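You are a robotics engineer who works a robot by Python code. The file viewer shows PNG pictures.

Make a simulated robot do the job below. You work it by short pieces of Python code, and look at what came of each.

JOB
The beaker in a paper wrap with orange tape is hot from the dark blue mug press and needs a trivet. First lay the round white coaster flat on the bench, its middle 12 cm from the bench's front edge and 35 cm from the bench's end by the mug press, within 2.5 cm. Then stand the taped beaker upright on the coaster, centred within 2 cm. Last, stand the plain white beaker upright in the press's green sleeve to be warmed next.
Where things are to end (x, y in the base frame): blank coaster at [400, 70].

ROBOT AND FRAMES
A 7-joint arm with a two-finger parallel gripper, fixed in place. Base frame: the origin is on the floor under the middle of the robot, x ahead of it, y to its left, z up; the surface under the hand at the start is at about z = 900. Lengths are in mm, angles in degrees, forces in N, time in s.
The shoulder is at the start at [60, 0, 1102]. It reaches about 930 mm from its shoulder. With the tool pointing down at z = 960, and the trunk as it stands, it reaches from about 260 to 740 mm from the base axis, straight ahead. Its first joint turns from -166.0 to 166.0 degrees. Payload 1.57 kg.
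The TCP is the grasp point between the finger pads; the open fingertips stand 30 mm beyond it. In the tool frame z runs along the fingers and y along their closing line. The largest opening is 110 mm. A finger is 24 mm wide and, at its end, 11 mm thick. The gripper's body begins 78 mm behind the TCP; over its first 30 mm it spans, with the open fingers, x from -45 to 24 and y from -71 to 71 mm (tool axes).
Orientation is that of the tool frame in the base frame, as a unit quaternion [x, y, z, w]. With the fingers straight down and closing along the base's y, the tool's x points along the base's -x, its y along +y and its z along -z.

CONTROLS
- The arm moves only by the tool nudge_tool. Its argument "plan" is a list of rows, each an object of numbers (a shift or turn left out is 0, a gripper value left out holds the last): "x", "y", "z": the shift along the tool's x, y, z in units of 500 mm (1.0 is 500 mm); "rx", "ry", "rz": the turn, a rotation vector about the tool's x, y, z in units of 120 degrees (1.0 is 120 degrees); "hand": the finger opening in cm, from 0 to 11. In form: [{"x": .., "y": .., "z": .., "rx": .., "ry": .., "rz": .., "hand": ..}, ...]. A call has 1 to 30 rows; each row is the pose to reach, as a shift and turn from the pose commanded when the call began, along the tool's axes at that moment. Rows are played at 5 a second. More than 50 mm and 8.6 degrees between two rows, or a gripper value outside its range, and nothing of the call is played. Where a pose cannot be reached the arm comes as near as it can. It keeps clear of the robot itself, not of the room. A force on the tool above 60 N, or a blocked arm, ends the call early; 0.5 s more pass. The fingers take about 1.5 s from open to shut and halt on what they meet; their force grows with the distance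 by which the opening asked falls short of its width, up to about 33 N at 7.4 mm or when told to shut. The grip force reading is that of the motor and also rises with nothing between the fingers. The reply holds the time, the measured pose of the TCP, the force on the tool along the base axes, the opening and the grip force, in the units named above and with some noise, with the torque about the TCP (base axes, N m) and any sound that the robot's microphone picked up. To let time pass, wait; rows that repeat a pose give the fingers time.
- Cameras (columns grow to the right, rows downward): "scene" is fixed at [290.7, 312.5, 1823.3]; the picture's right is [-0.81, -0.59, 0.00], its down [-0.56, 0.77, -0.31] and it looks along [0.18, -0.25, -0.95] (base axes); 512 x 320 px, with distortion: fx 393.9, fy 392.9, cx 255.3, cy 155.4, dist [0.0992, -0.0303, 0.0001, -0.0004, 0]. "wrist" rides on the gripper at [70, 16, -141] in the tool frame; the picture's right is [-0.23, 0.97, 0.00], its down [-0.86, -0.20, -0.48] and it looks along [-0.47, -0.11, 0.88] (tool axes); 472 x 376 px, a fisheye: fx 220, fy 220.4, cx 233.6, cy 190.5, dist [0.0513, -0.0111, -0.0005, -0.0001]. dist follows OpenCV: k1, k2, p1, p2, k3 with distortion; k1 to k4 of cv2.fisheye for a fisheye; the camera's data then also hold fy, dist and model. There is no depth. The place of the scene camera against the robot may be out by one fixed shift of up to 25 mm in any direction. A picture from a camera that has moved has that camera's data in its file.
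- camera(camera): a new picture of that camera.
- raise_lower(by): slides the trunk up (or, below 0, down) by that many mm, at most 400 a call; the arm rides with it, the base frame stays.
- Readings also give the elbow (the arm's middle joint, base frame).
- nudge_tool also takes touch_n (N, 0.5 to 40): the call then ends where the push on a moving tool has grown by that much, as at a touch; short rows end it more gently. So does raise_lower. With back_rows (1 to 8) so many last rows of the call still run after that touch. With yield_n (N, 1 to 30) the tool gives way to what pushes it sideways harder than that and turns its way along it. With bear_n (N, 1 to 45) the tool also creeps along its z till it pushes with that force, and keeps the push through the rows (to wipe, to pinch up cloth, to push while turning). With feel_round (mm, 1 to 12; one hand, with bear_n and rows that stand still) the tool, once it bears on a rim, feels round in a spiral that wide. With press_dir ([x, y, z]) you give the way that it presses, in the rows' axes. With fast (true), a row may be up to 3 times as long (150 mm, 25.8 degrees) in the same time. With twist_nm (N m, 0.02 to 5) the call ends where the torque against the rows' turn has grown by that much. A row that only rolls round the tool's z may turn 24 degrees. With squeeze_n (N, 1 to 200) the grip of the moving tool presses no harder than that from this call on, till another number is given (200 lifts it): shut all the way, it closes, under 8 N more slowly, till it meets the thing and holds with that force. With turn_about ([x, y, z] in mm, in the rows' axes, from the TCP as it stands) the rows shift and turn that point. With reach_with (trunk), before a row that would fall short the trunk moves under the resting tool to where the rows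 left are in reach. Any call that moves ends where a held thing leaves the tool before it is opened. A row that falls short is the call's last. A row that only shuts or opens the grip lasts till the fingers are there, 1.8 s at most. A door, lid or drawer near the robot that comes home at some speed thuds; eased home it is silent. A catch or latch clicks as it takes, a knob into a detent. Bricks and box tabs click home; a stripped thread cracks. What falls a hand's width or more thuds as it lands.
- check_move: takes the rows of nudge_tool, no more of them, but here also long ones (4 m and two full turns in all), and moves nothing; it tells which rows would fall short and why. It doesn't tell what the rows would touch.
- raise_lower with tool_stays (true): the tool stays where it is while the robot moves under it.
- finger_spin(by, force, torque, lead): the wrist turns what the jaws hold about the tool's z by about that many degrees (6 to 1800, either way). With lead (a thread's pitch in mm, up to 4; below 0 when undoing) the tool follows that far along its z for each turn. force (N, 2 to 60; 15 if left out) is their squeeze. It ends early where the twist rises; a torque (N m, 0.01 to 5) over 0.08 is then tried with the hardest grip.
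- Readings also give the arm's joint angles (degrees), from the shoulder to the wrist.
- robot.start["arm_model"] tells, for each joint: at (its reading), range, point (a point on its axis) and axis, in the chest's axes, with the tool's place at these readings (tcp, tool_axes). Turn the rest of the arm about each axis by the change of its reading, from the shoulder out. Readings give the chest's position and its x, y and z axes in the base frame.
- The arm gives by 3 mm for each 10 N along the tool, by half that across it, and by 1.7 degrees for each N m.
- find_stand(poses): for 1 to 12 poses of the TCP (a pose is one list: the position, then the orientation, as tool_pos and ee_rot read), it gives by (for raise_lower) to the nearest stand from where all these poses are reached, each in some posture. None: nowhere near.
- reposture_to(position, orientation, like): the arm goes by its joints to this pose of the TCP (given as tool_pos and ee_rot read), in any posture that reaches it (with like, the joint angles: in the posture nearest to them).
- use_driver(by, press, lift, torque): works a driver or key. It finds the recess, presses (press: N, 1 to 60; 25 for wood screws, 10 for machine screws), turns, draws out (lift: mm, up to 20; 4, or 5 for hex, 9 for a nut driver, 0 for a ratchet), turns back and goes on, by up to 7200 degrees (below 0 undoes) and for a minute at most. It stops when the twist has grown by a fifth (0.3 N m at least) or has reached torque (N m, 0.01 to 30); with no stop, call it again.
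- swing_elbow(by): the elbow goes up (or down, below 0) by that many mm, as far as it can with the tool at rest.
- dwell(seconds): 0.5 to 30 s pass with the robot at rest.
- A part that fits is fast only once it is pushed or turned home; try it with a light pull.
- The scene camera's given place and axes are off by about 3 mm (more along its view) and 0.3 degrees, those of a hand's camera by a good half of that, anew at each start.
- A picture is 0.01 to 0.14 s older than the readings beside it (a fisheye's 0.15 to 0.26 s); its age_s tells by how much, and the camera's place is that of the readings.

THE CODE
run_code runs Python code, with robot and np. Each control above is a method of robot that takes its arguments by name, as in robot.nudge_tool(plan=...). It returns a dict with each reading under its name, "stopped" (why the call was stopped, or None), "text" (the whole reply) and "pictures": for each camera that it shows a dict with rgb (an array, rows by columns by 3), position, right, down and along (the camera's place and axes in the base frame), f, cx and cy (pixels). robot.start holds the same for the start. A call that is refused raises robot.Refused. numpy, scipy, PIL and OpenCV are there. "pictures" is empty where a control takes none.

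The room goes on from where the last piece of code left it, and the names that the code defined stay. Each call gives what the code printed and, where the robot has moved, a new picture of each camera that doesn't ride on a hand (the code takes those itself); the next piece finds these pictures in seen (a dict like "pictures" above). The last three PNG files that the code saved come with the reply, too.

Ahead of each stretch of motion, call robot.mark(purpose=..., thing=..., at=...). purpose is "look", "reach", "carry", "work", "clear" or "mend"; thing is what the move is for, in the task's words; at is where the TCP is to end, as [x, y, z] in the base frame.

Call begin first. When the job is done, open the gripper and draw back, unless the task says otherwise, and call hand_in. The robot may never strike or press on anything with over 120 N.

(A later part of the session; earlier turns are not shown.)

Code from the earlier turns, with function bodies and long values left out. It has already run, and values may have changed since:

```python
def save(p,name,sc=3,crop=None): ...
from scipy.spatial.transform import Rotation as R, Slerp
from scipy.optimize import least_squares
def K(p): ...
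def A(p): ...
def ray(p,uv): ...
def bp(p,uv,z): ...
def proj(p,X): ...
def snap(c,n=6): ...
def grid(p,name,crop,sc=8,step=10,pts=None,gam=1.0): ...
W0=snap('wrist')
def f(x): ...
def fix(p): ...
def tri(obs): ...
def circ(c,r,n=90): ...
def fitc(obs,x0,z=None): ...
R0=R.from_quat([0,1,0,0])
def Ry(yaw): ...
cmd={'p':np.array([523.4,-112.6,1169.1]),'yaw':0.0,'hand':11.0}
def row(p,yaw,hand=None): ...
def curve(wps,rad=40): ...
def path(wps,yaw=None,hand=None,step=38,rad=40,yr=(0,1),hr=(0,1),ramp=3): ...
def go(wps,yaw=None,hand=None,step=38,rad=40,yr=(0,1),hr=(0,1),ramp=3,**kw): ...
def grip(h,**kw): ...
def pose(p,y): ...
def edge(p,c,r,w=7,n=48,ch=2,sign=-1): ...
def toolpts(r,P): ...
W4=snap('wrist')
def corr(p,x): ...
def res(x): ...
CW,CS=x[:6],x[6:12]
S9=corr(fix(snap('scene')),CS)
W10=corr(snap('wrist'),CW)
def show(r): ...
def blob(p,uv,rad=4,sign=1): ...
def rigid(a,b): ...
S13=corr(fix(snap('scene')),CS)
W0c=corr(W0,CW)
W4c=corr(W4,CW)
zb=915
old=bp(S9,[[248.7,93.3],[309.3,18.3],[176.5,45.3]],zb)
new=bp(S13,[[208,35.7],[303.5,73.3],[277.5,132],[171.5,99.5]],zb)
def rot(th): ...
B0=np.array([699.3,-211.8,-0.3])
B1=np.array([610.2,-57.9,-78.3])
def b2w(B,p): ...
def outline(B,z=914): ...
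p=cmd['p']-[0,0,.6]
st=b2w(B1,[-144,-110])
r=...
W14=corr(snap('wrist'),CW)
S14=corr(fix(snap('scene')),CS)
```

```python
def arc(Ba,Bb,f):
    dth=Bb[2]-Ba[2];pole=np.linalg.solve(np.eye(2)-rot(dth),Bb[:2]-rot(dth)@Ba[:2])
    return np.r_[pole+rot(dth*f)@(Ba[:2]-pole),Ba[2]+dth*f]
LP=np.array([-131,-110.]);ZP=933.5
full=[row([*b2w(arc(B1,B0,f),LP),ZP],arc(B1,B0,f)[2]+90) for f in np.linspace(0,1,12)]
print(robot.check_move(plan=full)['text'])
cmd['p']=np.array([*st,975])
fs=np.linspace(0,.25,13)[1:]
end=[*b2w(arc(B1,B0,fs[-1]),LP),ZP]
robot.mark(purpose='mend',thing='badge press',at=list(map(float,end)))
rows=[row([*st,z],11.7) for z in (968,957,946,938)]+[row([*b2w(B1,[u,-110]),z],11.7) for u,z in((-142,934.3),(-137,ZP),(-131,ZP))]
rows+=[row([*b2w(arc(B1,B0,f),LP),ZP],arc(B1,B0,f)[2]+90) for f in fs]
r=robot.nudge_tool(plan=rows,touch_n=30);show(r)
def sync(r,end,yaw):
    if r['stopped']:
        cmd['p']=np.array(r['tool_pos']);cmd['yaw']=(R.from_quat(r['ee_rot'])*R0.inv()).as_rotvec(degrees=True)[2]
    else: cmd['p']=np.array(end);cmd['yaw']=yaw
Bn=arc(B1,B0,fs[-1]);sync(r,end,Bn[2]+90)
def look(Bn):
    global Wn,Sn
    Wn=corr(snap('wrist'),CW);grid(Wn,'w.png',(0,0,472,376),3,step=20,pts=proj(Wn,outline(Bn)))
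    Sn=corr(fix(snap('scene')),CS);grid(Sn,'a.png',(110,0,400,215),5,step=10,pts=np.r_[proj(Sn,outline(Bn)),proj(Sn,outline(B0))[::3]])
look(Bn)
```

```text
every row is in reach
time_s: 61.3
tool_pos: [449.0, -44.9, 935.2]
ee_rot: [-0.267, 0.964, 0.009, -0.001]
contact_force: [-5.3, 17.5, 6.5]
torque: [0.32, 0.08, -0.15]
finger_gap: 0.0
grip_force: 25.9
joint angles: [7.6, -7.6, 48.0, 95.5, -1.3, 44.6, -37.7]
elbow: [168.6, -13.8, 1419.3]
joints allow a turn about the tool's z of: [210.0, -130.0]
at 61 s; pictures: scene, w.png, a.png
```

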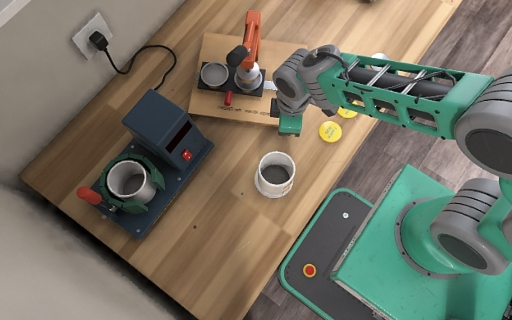

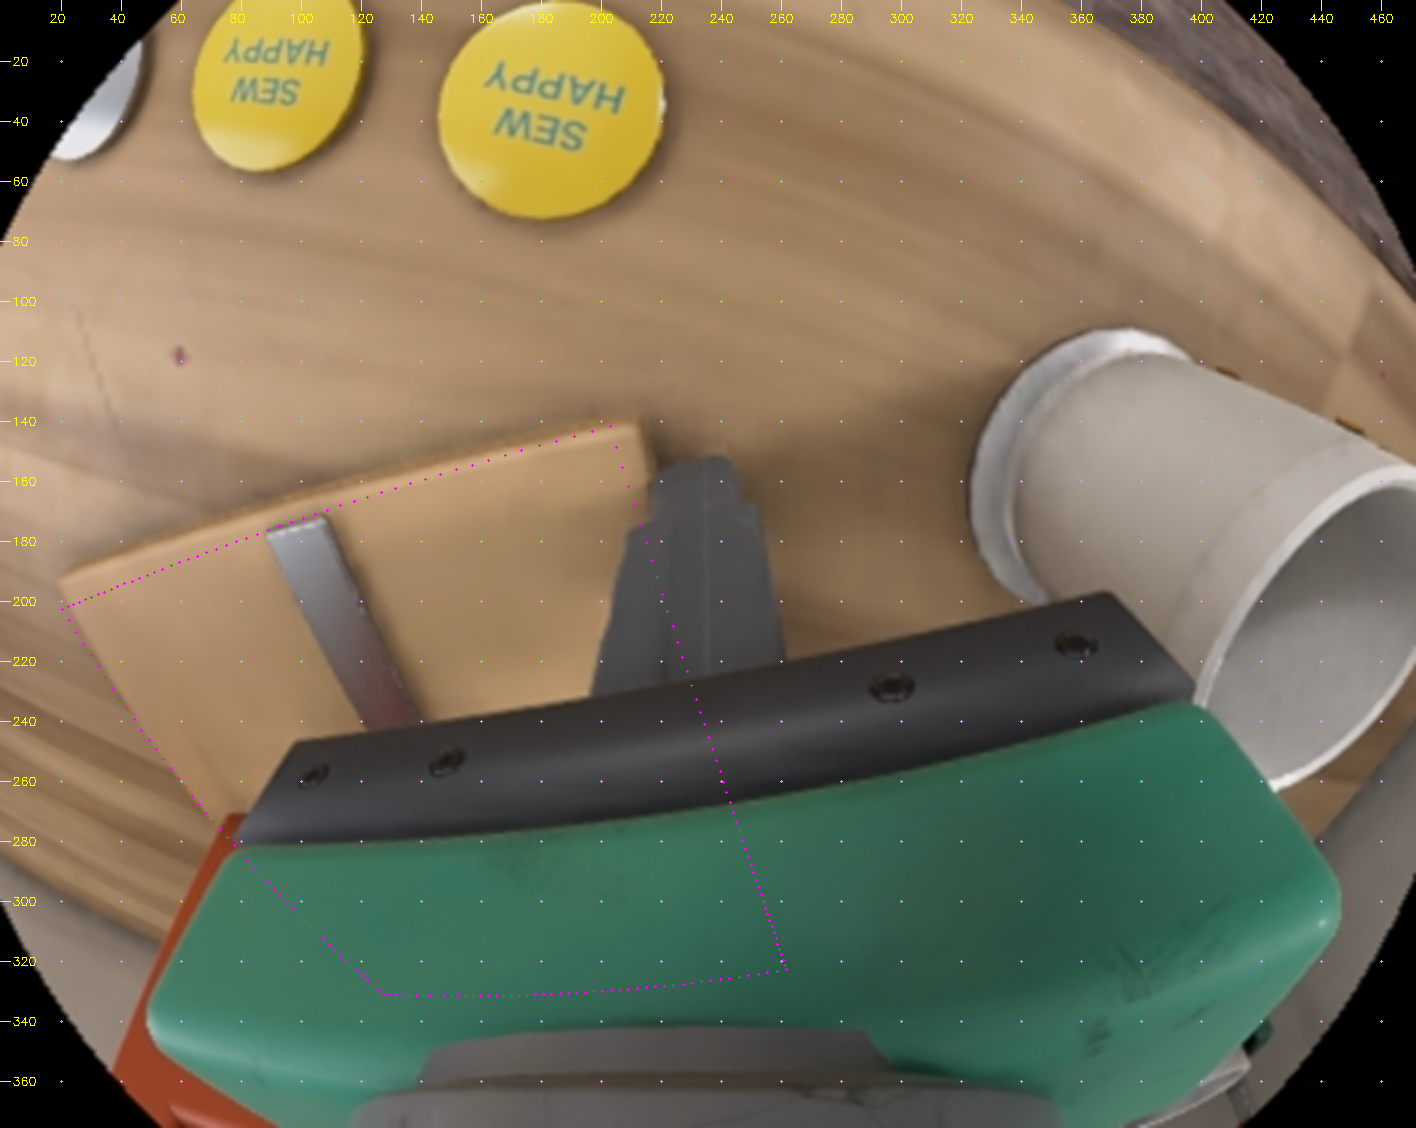

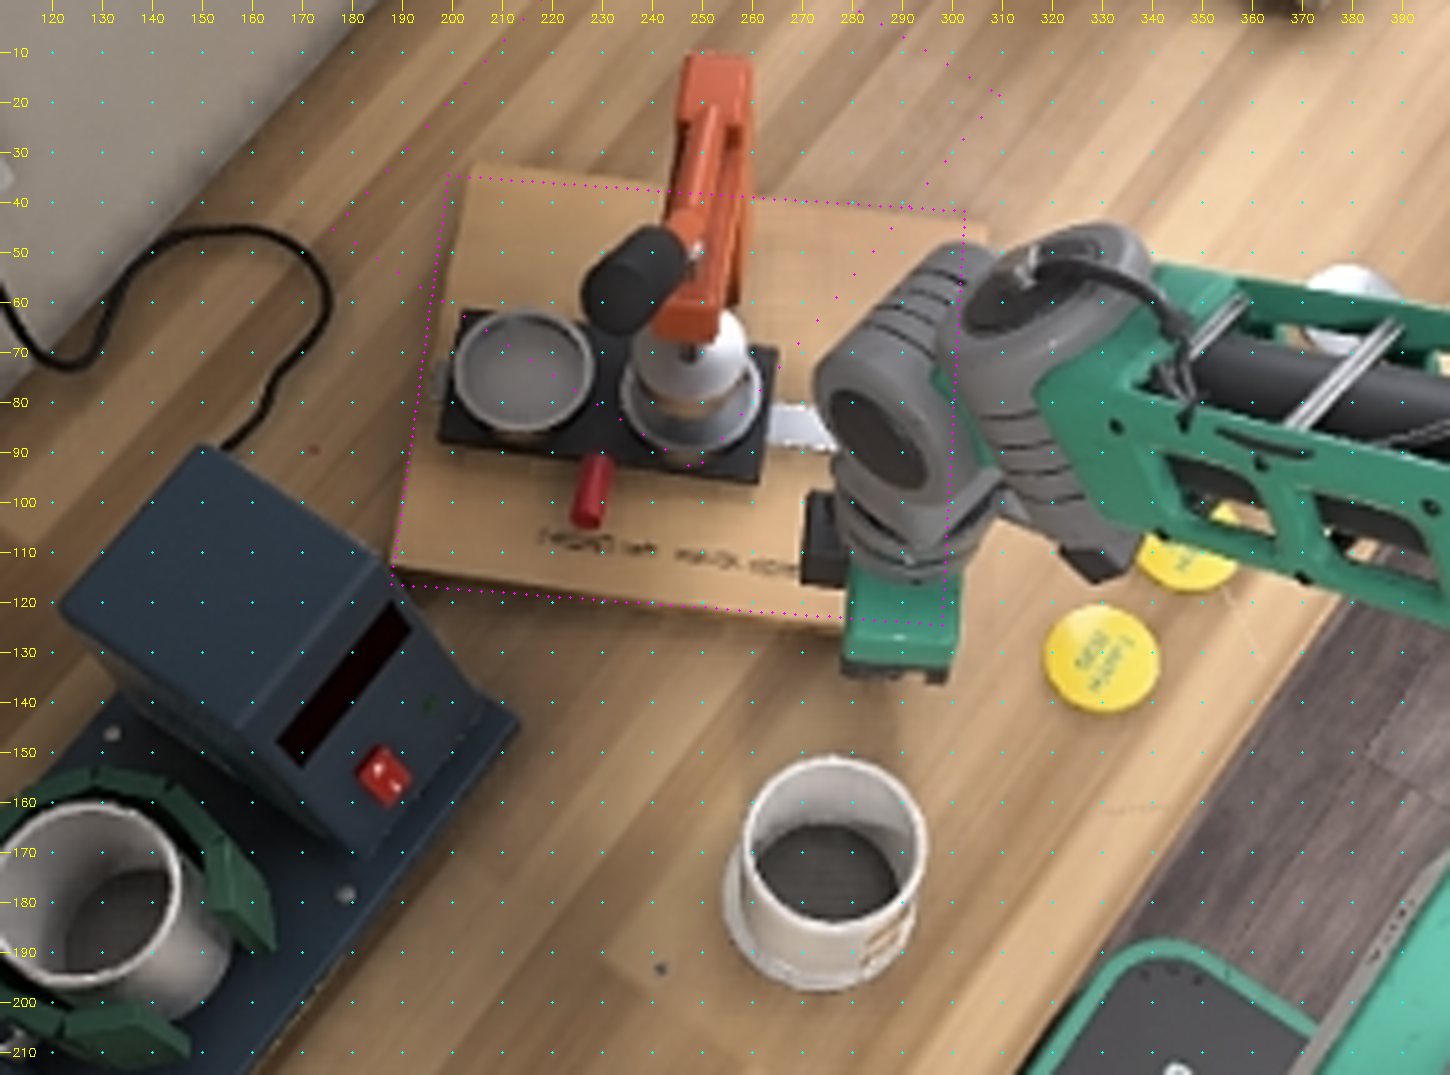

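```python
CN={'FR':(-119,-138),'FL':(-119,138),'BL':(119,138),'BR':(119,-138)}
def fitB(obs):
    a=[CN[n] if isinstance(n,str) else n for n,_,_ in obs];b=[bp(p,uv,914)[0] for _,p,uv in obs]
    th,T,rs=rigid(a,b);print('res',rs.ravel());return np.r_[T([0,0]),th]
B2=fitB([('BL',Sn,(204,32.3)),('BR',Sn,(307,45)),('FL',Sn,(187.3,112.5)),('FR',Wn,(211.5,141.5)),('BR',Wn,(20,194))]);print(B2)
def tip(r): return toolpts(r,[0,0,24])[:2]
def w2b(B,p): return (np.array(p)[...,:2]-B[:2])@rot(B[2])
L2=w2b(B2,tip(r));print('tip local',L2)
for z in (1200,1220,1240,1260): print(z,w2b(B1,bp(S13,[[188,74.5]],z)[0]),w2b(B2,bp(Sn,[[233,59.5]],z)[0]))
def sim(B,loc,P,c,com=(10,0)):
    B=B.copy();out=[];ang=[];rr=np.array(loc)-com
    for p in P:
        for k in range(3):
            d=(w2b(B,p)-loc)/(3-k);n=np.array([-rr[1],rr[0]]);f=np.linalg.solve(np.eye(2)+np.outer(n,n)/c**2,d)
            cw=b2w(B,np.array(com)+f);B[2]+=np.degrees(n@f/c**2);B[:2]=cw-rot(B[2])@com
        out.append(B.copy());ang.append(np.degrees(np.arctan2(f[1],f[0])))
    return np.array(out),np.array(ang)
P1=[b2w(arc(B1,B0,f),L2) for f in np.linspace(0,.237,30)[1:]];print(P1[-1],tip(r))
for c in (140,160,180,200,220): o,an=sim(B1,L2,P1,c);print(c,o[-1],an[-1])
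print('force dir local',np.degrees(np.arctan2(-17.5,5.3))-B2[2])
```

```text
res [-0.1  0.5 -1.2  0.3  0.9 -1.  -0.4 -1.9  0.9  2.1]
[ 607.1 -108.5  -62.3]
tip local [-130.3 -110.3]
1200 [-132.    16.7] [-124.2    4.6]
1220 [-140.8    8.5] [-136.3    1.5]
1240 [-149.6    0.3] [-148.3   -1.5]
1260 [-158.4   -7.9] [-160.4   -4.6]
[449.5 -46.1] [448.8 -44.5]
140 [ 610.7 -102.7  -59.6] -17.06007482242178
160 [ 608.5 -108.4  -61.6] -17.62882259605019
180 [ 606.5 -113.5  -63.5] -17.988988837711503
200 [ 604.5 -117.9  -65.1] -18.220662460973127
220 [ 602.6 -121.7  -66.5] -18.37075502405547
force dir local -10.884587569660361
at 61 s; pictures: none, as the robot has not moved
```

```python
def roll(B,loc,x,c=165,n=60,com=(10,0)):
    B=B.copy();out=[B.copy()];rr=np.array(loc)-com;nn=np.array([-rr[1],rr[0]])
    for a in np.interp(np.linspace(0,1,n),[0,.5,1],x[1:4]):
        f=np.array([np.cos(np.radians(a)),np.sin(np.radians(a))]);f*=x[0]/n/np.linalg.norm(f+nn*(nn@f)/c**2);dt=np.degrees(nn@f/c**2)
        cw=b2w(B,com)+rot(B[2]+dt/2)@f;B[2]+=dt;B[:2]=cw-rot(B[2])@com;out.append(B.copy())
    return np.array(out)
def planpush(B,loc,c=165,lim=22,L0=330):
    o=least_squares(lambda x:np.r_[(roll(B,loc,x,c)[-1]-B0)*[1,1,1.7],np.diff(x[1:])*.05],[L0,-5,-5,-5],bounds=([1,-lim,-lim,-lim],[600,lim,lim,lim]));return o.x,roll(B,loc,o.x,c)
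def hclear(B,p):
    h=b2w(B,[-150,0]);s=np.array([60,0.]);d=p-s;t=np.clip((h-s)@d/(d@d),0,1);return np.linalg.norm(h-s-t*d)
for lim in (18,22,28):
    x,Bs=planpush(B2,L2,lim=lim);print(lim,x,Bs[-1]-B0)
x,Bs=planpush(B2,L2,lim=20)
for B in Bs[::6]: p=b2w(B,L2);print(B,'tip',p,'corner',b2w(B,CN['FR']),b2w(B,CN['BR']),'handle to arm plane %.0f'%hclear(B,p))
```

```text
18 [292.7 -18.  -18.    6.5] [  5.6 -18.5 -15.2]
22 [301.1 -22.  -22.   12.2] [  6.  -17.4 -13.9]
28 [315.3 -28.  -28.   19.6] [  6.4 -15.6 -11.9]
[ 607.1 -108.5  -62.3] tip [448.8 -44.5] corner [429.6 -67.4] [ 540.4 -278.1] handle to arm plane 112
[ 609.1 -124.2  -57.3] tip [445.9 -74. ] corner [428.7 -98.5] [ 557.2 -298.8] handle to arm plane 112
[ 612.5 -139.6  -52.4] tip [ 445.5 -103.7] corner [ 430.5 -129.6] [ 575.8 -318.1] handle to arm plane 112
[ 617.1 -154.7  -47.4] tip [ 447.7 -133.3] corner [ 435.  -160.3] [ 595.9 -335.7] handle to arm plane 112
[ 623.1 -169.3  -42.5] tip [ 452.4 -162.6] corner [ 442.1 -190.6] [ 617.5 -351.4] handle to arm plane 112
[ 630.2 -183.4  -37.6] tip [ 459.7 -191.4] corner [ 451.8 -220.2] [ 640.4 -365.3] handle to arm plane 112
[ 639.5 -196.6  -32.7] tip [ 470.2 -219.1] corner [ 464.8 -248.5] [ 665.1 -377. ] handle to arm plane 112
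[ 651.7 -208.3  -27.9] tip [ 484.9 -244.9] corner [ 481.9 -274.6] [ 692.3 -386. ] handle to arm plane 110
[ 666.8 -218.2  -23.3] tip [ 503.4 -268. ] corner [ 502.9 -297.9] [ 721.5 -392. ] handle to arm plane 107
[ 684.6 -225.5  -18.9] tip [ 525.6 -287.7] corner [ 527.3 -317.5] [ 752.5 -394.6] handle to arm plane 103
[ 705.1 -229.8  -14.8] tip [ 550.9 -303.1] corner [ 554.8 -332.8] [ 784.8 -393.6] handle to arm plane 100
at 61 s; pictures: none, as the robot has not moved
```

```python
REF=np.array([[-119,-138],[-119,138],[119,138],[119,-138],[0,0],[0,0],[80,0],[-60,0]])
def planpush(B,loc,c=165,lim=22,L0=330):
    o=least_squares(lambda x:np.r_[(b2w(roll(B,loc,x,c)[-1],REF)-b2w(B0,REF)).ravel(),np.diff(x[1:])*.1],[L0,-5,-5,-5],bounds=([1,-lim,-lim,-lim],[600,lim,lim,lim]));return o.x,roll(B,loc,o.x,c)
for lim in (20,30,38,45):
    x,Bs=planpush(B2,L2,lim=lim);print(lim,x,Bs[-1]-B0,np.linalg.norm(b2w(Bs[-1],REF)-b2w(B0,REF),axis=1),'min corner x %.0f'%min(b2w(B,CN['FR'])[0] for B in Bs))
```

```text
20 [314.5 -20.  -20.    3.8] [  9.4 -24.8 -11.1] [14.9 38.6 60.6 49.1 26.6 26.6 41.  17. ] min corner x 429
30 [335.5 -30.  -30.   18.3] [  9.8 -20.   -8.3] [ 8.8 31.3 47.9 37.3 22.2 22.2 32.7 15.4] min corner x 425
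38 [356.2 -38.  -38.   27.9] [  9.2 -15.1  -6. ] [ 4.8 24.5 36.4 27.3 17.7 17.7 25.  13.1] min corner x 421
45 [378.3 -45.  -45.   35.6] [  7.6 -10.1  -3.8] [ 2.2 17.4 24.8 17.8 12.6 12.6 17.1  9.9] min corner x 416
at 61 s; pictures: none, as the robot has not moved
```

```python
def push(Bs,loc,r,nrows):
    off=w2b(Bs[0],cmd['p'])   # commanded point in the board's frame (keeps the arm's give)
    idx=np.linspace(0,len(Bs)-1,nrows+1)[1:];Q=np.c_[[np.interp(idx,np.arange(len(Bs)),Bs[:,k]) for k in range(3)]].T
    dy=cmd['yaw']-(Bs[0][2]+90);Y=[B[2]+90+dy for B in Q]
    end=[*b2w(Q[-1],off),ZP];robot.mark(purpose='mend',thing='badge press',at=list(map(float,end)))
    r=robot.nudge_tool(plan=[row([*b2w(B,off),ZP],y) for B,y in zip(Q,Y)],touch_n=20);show(r);sync(r,end,Y[-1]);print('expected',Q[-1]);look(Q[-1]);return r
x,Bs=planpush(B2,L2,lim=34)
r=push(Bs[:22],L2,r,14)
```

```text
time_s: 66.2
tool_pos: [437.6, -144.8, 934.2]
ee_rot: [-0.412, 0.911, 0.006, 0.0]
contact_force: [0.2, 0.5, -0.4]
torque: [-0.02, -0.02, 0.04]
finger_gap: 0.0
grip_force: 25.6
joint angles: [21.2, -5.4, 47.0, 93.3, -0.6, 45.5, -69.5]
elbow: [169.5, -41.4, 1411.2]
joints allow a turn about the tool's z of: [240.0, -100.0]
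stopped in row 13: the force on the tool changed by as much as was asked; the commanded pose now lies on the row's line, as far along as the tool got
expected [ 608.4 -168.1  -41.6]
at 66 s; pictures: scene, w.png, a.png
```

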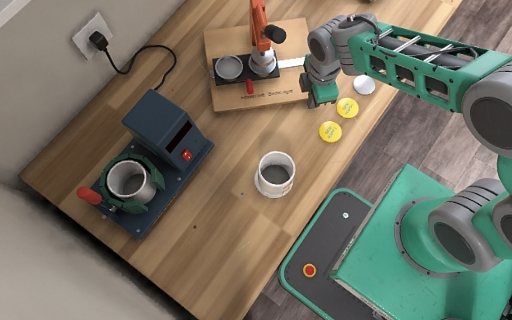

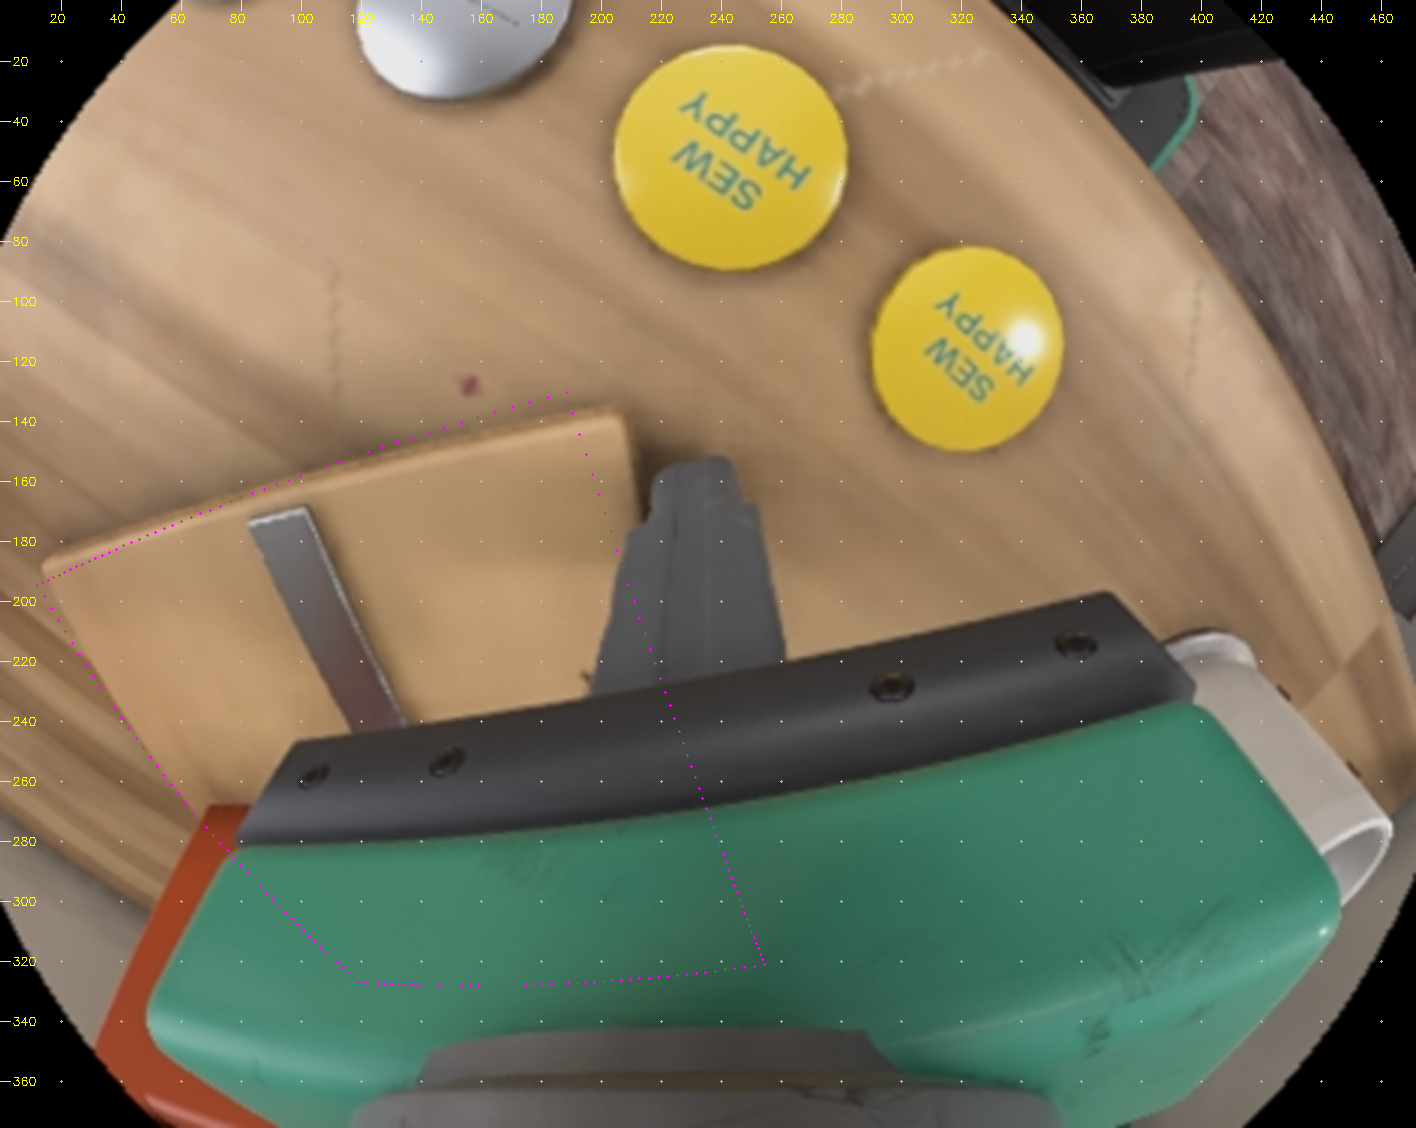

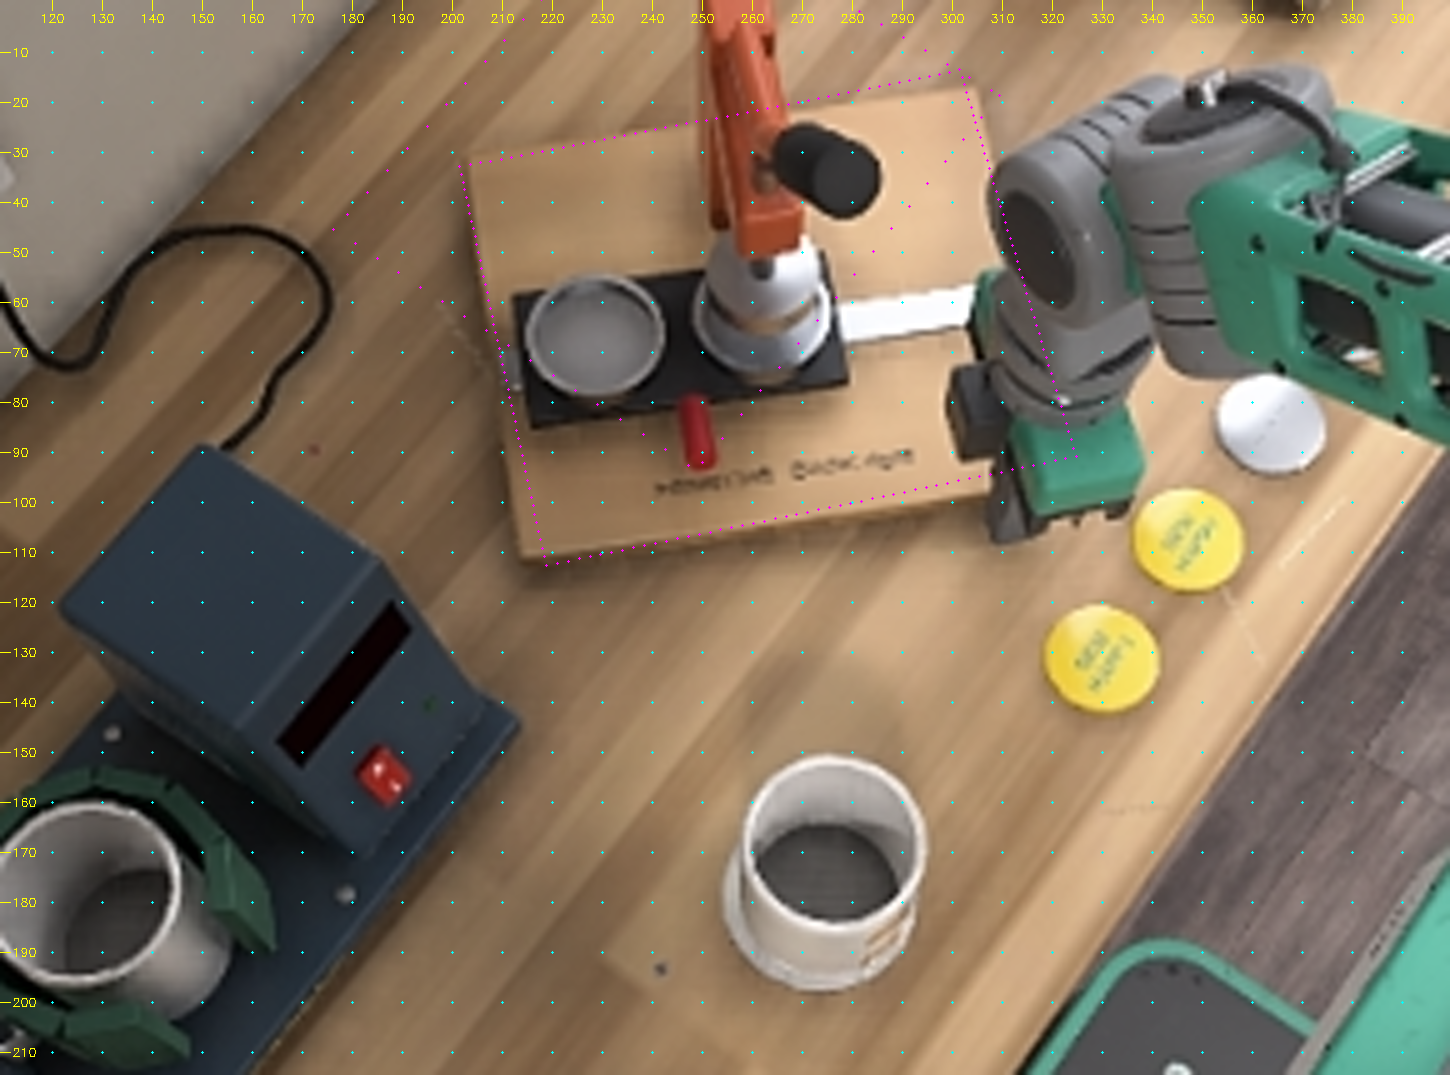

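```python
B3=fitB([('BL',Sn,(203,31.8)),('BR',Sn,(304.5,17)),('FL',Sn,(213.7,110.5)),('FR',Wn,(205.8,138.5)),('BR',Wn,(14,189))]);print(B3)
L3=w2b(B3,tip(r));print('tip local',L3)
for c in (150,165,180,200):
    o=roll(B2,L2,[103,-34,-34,-34],c);print(c,o[-1])
L3c=np.array([-130.3,L3[1]])
for lim in (30,36,42):
    x,Bs=planpush(B3,L3c,c=175,lim=lim,L0=230);print(lim,x,Bs[-1]-B0,np.linalg.norm(b2w(Bs[-1],REF)-b2w(B0,REF),axis=1))
```

```text
res [-2.   2.4 -1.   0.1  2.8 -0.6 -0.1 -0.9  0.3 -0.9]
[ 607.9 -164.2  -45.2]
tip local [-134.1 -107. ]
150 [ 607.1 -154.6  -43.1]
165 [ 606.9 -159.4  -44.6]
180 [ 606.6 -163.8  -46.1]
200 [ 606.1 -169.1  -47.8]
30 [236.2 -30.  -30.   30. ] [  8.  -31.3 -11.3] [17.3 39.  66.  56.  32.3 32.3 47.4 21.6]
36 [248.8 -36.  -34.5  36. ] [  8.5 -30.5 -10.2] [15.6 36.8 62.  52.3 31.7 31.7 45.2 22.1]
42 [263.3 -42.  -38.5  42. ] [  9.2 -29.2  -9. ] [14.  34.7 57.7 48.2 30.6 30.6 42.5 22.1]
at 66 s; pictures: none, as the robot has not moved
```

```python
LS=np.array([92,-150.]);LF=np.array([-130.3,-110])
def two(x,c=175):
    a=roll(B3,LS,[x[0],x[1],x[1],x[1]],c);b=roll(a[-1],LF,[x[2],x[3],(x[3]+x[4])/2,x[4]],c);return a,b
o=least_squares(lambda x:np.r_[(two(x)[1][-1]-B0)*[1,1,3],x[0]*.02,x[2]*.02,(x[1]-90)*.1,x[3]*.15,x[4]*.15],[80,90,200,-10,-10],bounds=([0,60,0,-28,-28],[200,120,400,28,28]))
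a,b=two(o.x);print(o.x,a[-1],b[-1]-B0)
for B in a[::15]: p=b2w(B,LS);print(B,'tip',p,'FL',b2w(B,CN['FL']),'BL',b2w(B,CN['BL']),'FR',b2w(B,CN['FR']),'h %.0f'%hclear(B,p))
for B in b[::15]: p=b2w(B,LF);print(B,'tip',p,'FL',b2w(B,CN['FL']),'BL',b2w(B,CN['BL']),'BR',b2w(B,CN['BR']),'h %.0f'%hclear(B,p))
print('cord',bp(Sn,[[175,60],[170,49],[166,75],[158,87]],903))
```

```text
[ 67.5 120.  266.6 -28.  -28. ] [625.8 -99.1 -45.7] [ 7.1 -2.1 -2.7]
[ 607.9 -164.2  -45.2] tip [ 566.4 -335.2] FL [621.8  17.5] BL [ 789.6 -151.2] FR [ 426.1 -177.1] h 196
[ 612.3 -147.9  -45.3] tip [ 570.5 -318.8] FL [626.6  33.8] BL [ 794.1 -135.3] FR [ 430.5 -160.4] h 202
[ 616.8 -131.6  -45.4] tip [ 574.6 -302.4] FL [631.5  50. ] BL [ 798.6 -119.5] FR [ 435.  -143.8] h 207
[ 621.3 -115.4  -45.5] tip [ 578.7 -286.1] FL [636.4  66.2] BL [ 803.1 -103.6] FR [ 439.5 -127.1] h 213
[625.8 -99.1 -45.7] tip [ 582.9 -269.8] FL [641.3  82.4] BL [807.7 -87.8] FR [ 444.  -110.5] h 219
[625.8 -99.1 -45.7] tip [456.1 -82.8] FL [641.3  82.4] BL [807.7 -87.8] BR [ 610.3 -280.7] h 112
[ 637.5 -133.   -35. ] tip [ 467.7 -148.4] FL [619.2  48.3] BL [814.2 -88.2] BR [ 655.9 -314.3] h 112
[ 655.3 -164.1  -24.3] tip [ 491.2 -210.6] FL [603.7  10.7] BL [820.6 -87.4] BR [ 706.9 -338.9] h 109
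[ 678.5 -191.4  -13.7] tip [ 525.9 -267.5] FL [595.5 -29.2] BL [826.7 -85.4] BR [ 761.5 -353.6] h 100
[ 706.4 -213.9   -3. ] tip [ 570.5 -316.9] FL [594.8 -69.9] BL [832.4 -82.3] BR [ 818. -358.] h 87
cord [[800.1 -42.2 903. ]
 [831.7 -60.3 903. ]
 [790.9   6.2 903. ]
 [785.2  45.3 903. ]]
at 66 s; pictures: none, as the robot has not moved
```

```python
for Ls in (35,45,55):
  for an in (90,105,120):
    a=roll(B3,np.array([100,-150.]),[Ls,an,an,an],175)
    x,Bs=planpush(a[-1],np.array([-130.3,-118]),c=175,lim=30,L0=230)
    print(Ls,an,'FL',b2w(a[-1],CN['FL']),x,Bs[-1]-B0,np.linalg.norm(b2w(Bs[-1],REF)-b2w(B0,REF),axis=1))
# front push only, centre weighted
for wt in (.5,1,1.7):
    o=least_squares(lambda x:np.r_[(roll(B3,L3c,x,175)[-1]-B0)*[1,1,wt],np.diff(x[1:])*.02],[230,-5,-5,-5],bounds=([1,-34,-34,-34],[600,34,34,34]));Bs=roll(B3,L3c,o.x,175);print(o.x,Bs[-1]-B0,np.linalg.norm(b2w(Bs[-1],REF)-b2w(B0,REF),axis=1))
```

```text
35 90 FL [625.1  36.6] [219.5 -30.  -30.    9.3] [  6.6 -11.4  -6.4] [ 8.4 22.8 33.2 25.5 13.2 13.2 21.2  8.4]
35 105 FL [627.6  45.3] [233.  -30.  -30.    4.9] [ 5.7 -9.9 -5.6] [ 7.4 19.8 28.9 22.3 11.4 11.4 18.4  7.3]
35 120 FL [630.2  51.3] [251.6 -30.  -30.    7.6] [  5.8 -10.   -5.5] [ 7.1 19.6 28.7 22.1 11.5 11.5 18.4  7.4]
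45 90 FL [625.8  42.1] [215.6 -30.  -30.   -3.1] [ 5.1 -8.7 -5.1] [ 7.1 18.  26.1 20.2 10.1 10.1 16.5  6.3]
45 105 FL [629.   53.3] [233.4 -30.  -30.   -8.8] [ 4.1 -6.9 -4.1] [ 5.7 14.3 20.8 16.1  8.   8.  13.2  5. ]
45 120 FL [632.6  61. ] [256.5 -30.  -30.   -3.7] [ 4.1 -7.  -4. ] [ 5.5 14.2 20.7 16.1  8.1  8.1 13.2  5.1]
55 90 FL [626.3  47.6] [213.1 -30.  -30.  -18.1] [ 3.7 -6.2 -3.8] [ 5.5 13.3 19.1 14.9  7.2  7.2 12.   4.4]
55 105 FL [630.3  61.4] [235.2 -30.  -30.  -25. ] [ 2.5 -4.1 -2.6] [ 3.8  8.9 12.9 10.   4.8  4.8  8.1  3. ]
55 120 FL [635.   70.7] [262.5 -30.  -30.  -16.5] [ 2.6 -4.2 -2.6] [ 3.7  8.9 12.9 10.1  5.   5.   8.2  3.1]
[160.7 -34.    1.6  34. ] [  0.4  -3.1 -25.6] [78.  79.6 83.5 81.9  3.2  3.2 38.4 23.6]
[180.8 -34.   -8.9  34. ] [  1.7 -10.9 -21.7] [59.1 65.4 78.2 73.1 11.  11.  40.6 12.8]
[217.  -34.  -24.1  34. ] [  5.  -22.9 -15.2] [29.9 45.4 69.5 60.5 23.5 23.5 43.9 10.2]
at 66 s; pictures: none, as the robot has not moved
```

```python
LS=np.array([98,-150.]);a=roll(B3,LS,[54,95,95,95],175)
s0=b2w(B3,[98,-163]);end=[*b2w(a[-1],LS),ZP];yw=B3[2]+90+2
print(robot.check_move(plan=[row([*s0,968],yw),row([*s0,ZP],yw),row(end,yw+4)])['text'])
robot.mark(purpose='mend',thing='badge press',at=list(map(float,end)))
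r=go([[*b2w(B3,[-138,-107]),970],[*s0,970],[*s0,934.5]],yaw=yw,step=30,rad=[18,18])
rows=[row([*b2w(B3,[98,v]),ZP],yw) for v in(-158,-152)]+[row([*b2w(B,LS),ZP],B[2]+92) for B in a[6::6]]
r=robot.nudge_tool(plan=rows,touch_n=38);show(r);sync(r,end,a[-1][2]+92);print(a[-1]);look(a[-1])
```

```text
every row is in reach
time_s: 69.2
tool_pos: [564.8, -346.7, 933.5]
ee_rot: [-0.402, 0.916, 0.001, 0.001]
contact_force: [0.2, 0.9, -0.1]
torque: [0.0, 0.02, 0.0]
finger_gap: 0.0
grip_force: 25.7
joint angles: [34.6, 41.2, 27.9, 46.6, -0.2, 64.5, -81.7]
elbow: [275.8, -149.0, 1301.1]
joints allow a turn about the tool's z of: [250.0, -90.0]
time_s: 72.3
tool_pos: [611.2, -314.2, 934.5]
ee_rot: [-0.44, 0.898, -0.003, -0.006]
contact_force: [-14.2, -20.2, 5.0]
torque: [-0.36, 0.23, -0.05]
finger_gap: 0.0
grip_force: 26.4
joint angles: [28.9, 48.9, 23.1, 39.8, 2.6, 68.4, -83.6]
elbow: [301.8, -135.8, 1280.9]
joints allow a turn about the tool's z of: [250.0, -90.0]
[ 633.4 -130.3  -39.1]
at 72 s; pictures: scene, w.png, a.png
```

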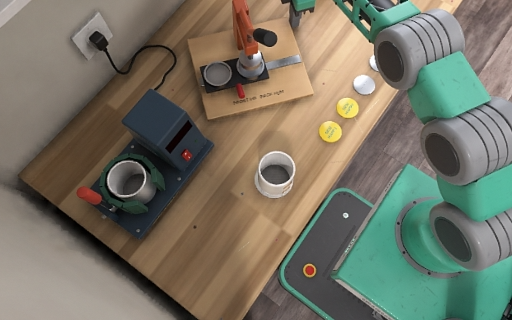

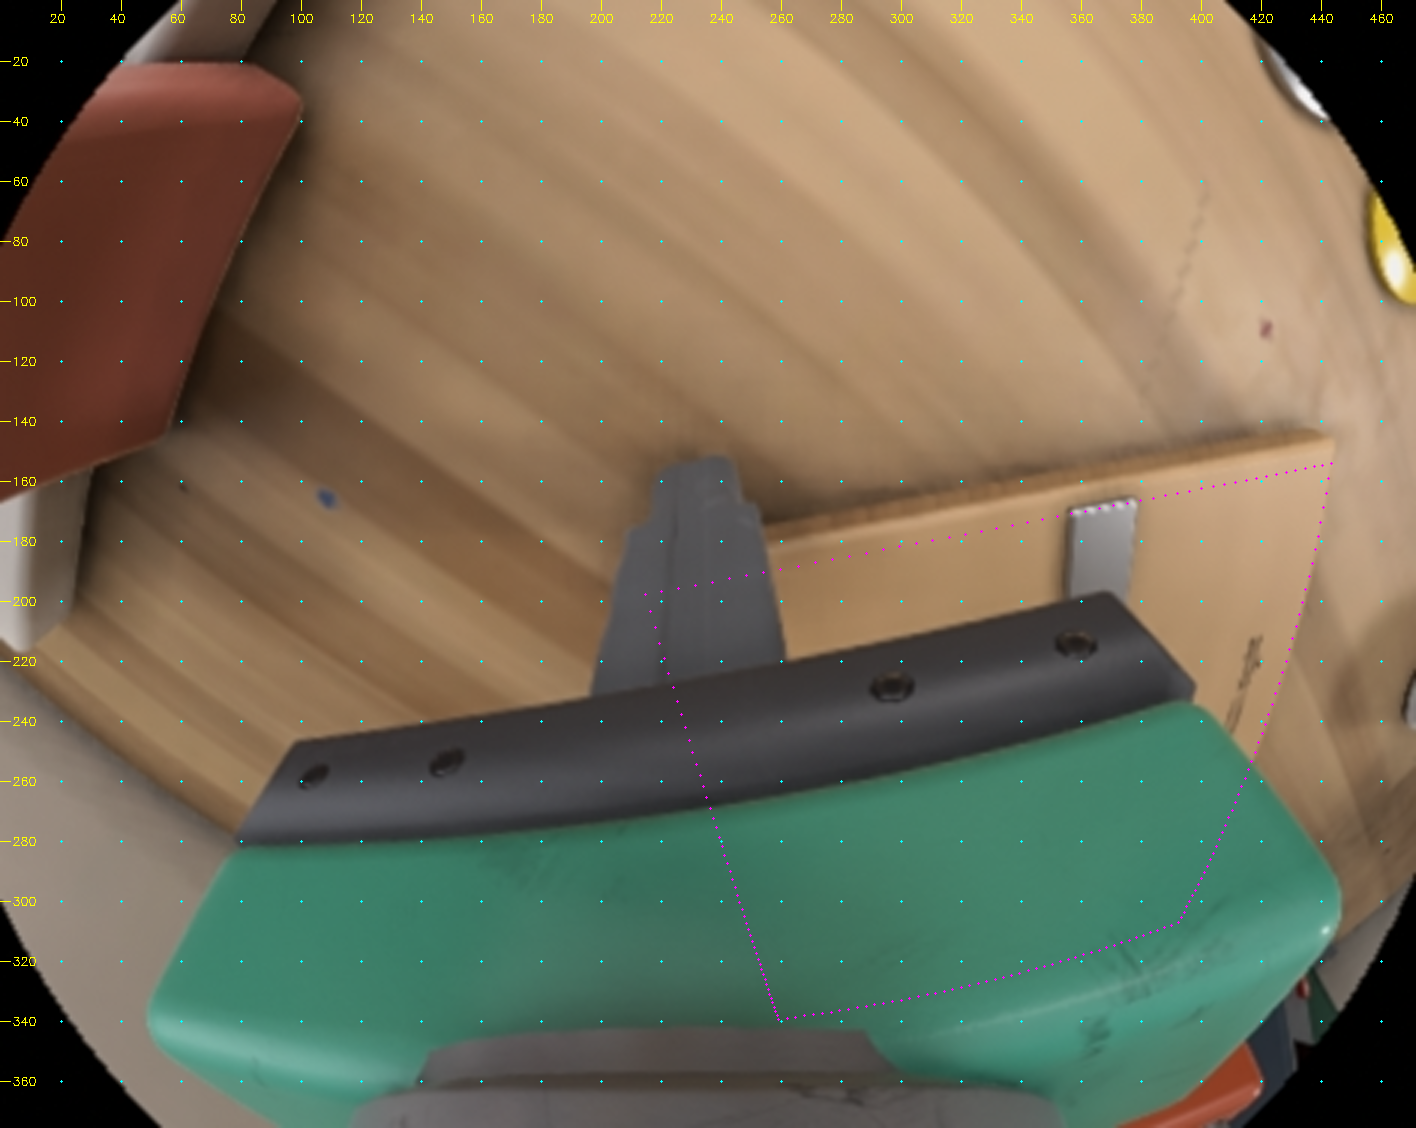

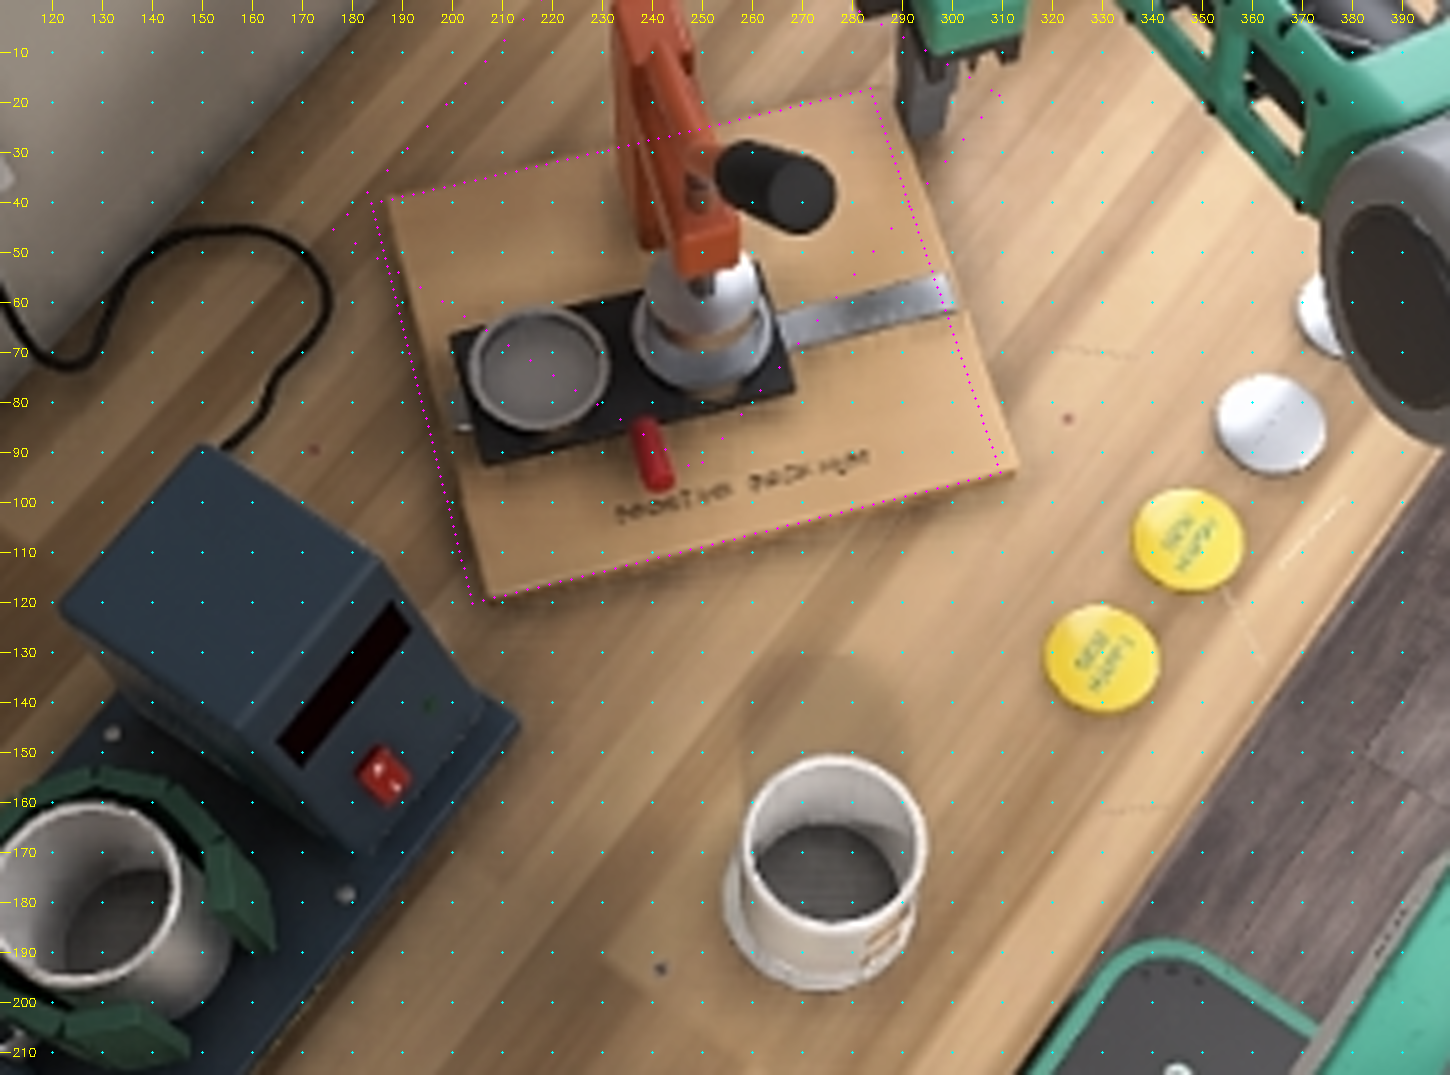

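```python
B4=fitB([('BL',Sn,(186.8,39)),('BR',Sn,(286,16.5)),('FL',Sn,(207.3,119.3)),('FR',Sn,(313,93))]);print(B4)
LF=np.array([-130.3,-119]);x,Bs=planpush(B4,LF,c=175,lim=30,L0=220);print(x,Bs[-1]-B0,'handle clearance',min(hclear(B,b2w(B,LF)) for B in Bs))
LC=LF+[4,-1.5]
end=[*b2w(Bs[-1],LC),ZP];s0=b2w(B4,[-144,-119]);yw=B4[2]+92
print(robot.check_move(plan=[row([*s0,970],yw)]+[row([*b2w(B,LC),ZP],B[2]+92) for B in Bs[::6]])['text'])
robot.mark(purpose='mend',thing='badge press',at=list(map(float,end)))
bk=b2w(B4,[96,-160])
r=go([[*bk,ZP+1],[*b2w(B4,[85,-160]),970],[*s0,970],[*s0,934.5]],yaw=yw,step=30,rad=[6,18,18])
if not r['stopped'] and 'leant' not in r['text']:
    rows=[row([*b2w(B4,[u,-119]),ZP],yw) for u in(-138,-131)]+[row([*b2w(B,LC),ZP],B[2]+92) for B in Bs[3::3]]
    r=robot.nudge_tool(plan=rows,touch_n=38);show(r);sync(r,end,Bs[-1][2]+92);print(Bs[-1])
look(Bs[-1])
```

```text
res [ 0.6 -1.   0.4  1.1 -0.3  0.3 -0.7 -0.4]
[ 628.7 -137.1  -39. ]
[218.7 -30.  -30.   -6.2] [ 4.1 -6.8 -4. ] handle clearance 95.00048496904402
every row is in reach
time_s: 75.3
tool_pos: [443.5, -138.0, 932.6]
ee_rot: [-0.447, 0.895, -0.001, -0.002]
contact_force: [-0.6, -0.1, 0.6]
torque: [0.03, -0.02, 0.0]
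finger_gap: 0.0
grip_force: 26.0
joint angles: [19.6, -4.1, 45.5, 93.7, 0.2, 45.0, -72.9]
elbow: [174.0, -40.4, 1413.2]
joints allow a turn about the tool's z of: [240.0, -100.0]
time_s: 85.1
tool_pos: [561.7, -323.7, 931.6]
ee_rot: [-0.69, 0.724, 0.009, -0.005]
contact_force: [-19.4, 8.4, 7.0]
torque: [-0.06, 0.29, -0.08]
finger_gap: 0.0
grip_force: 25.4
joint angles: [32.6, 39.6, 28.0, 49.3, 0.7, 64.3, -120.6]
elbow: [279.6, -137.4, 1308.0]
joints allow a turn about the tool's z of: [290.0, -50.0]
[ 703.4 -218.6   -4.3]
at 85 s; pictures: scene, w.png, a.png
```

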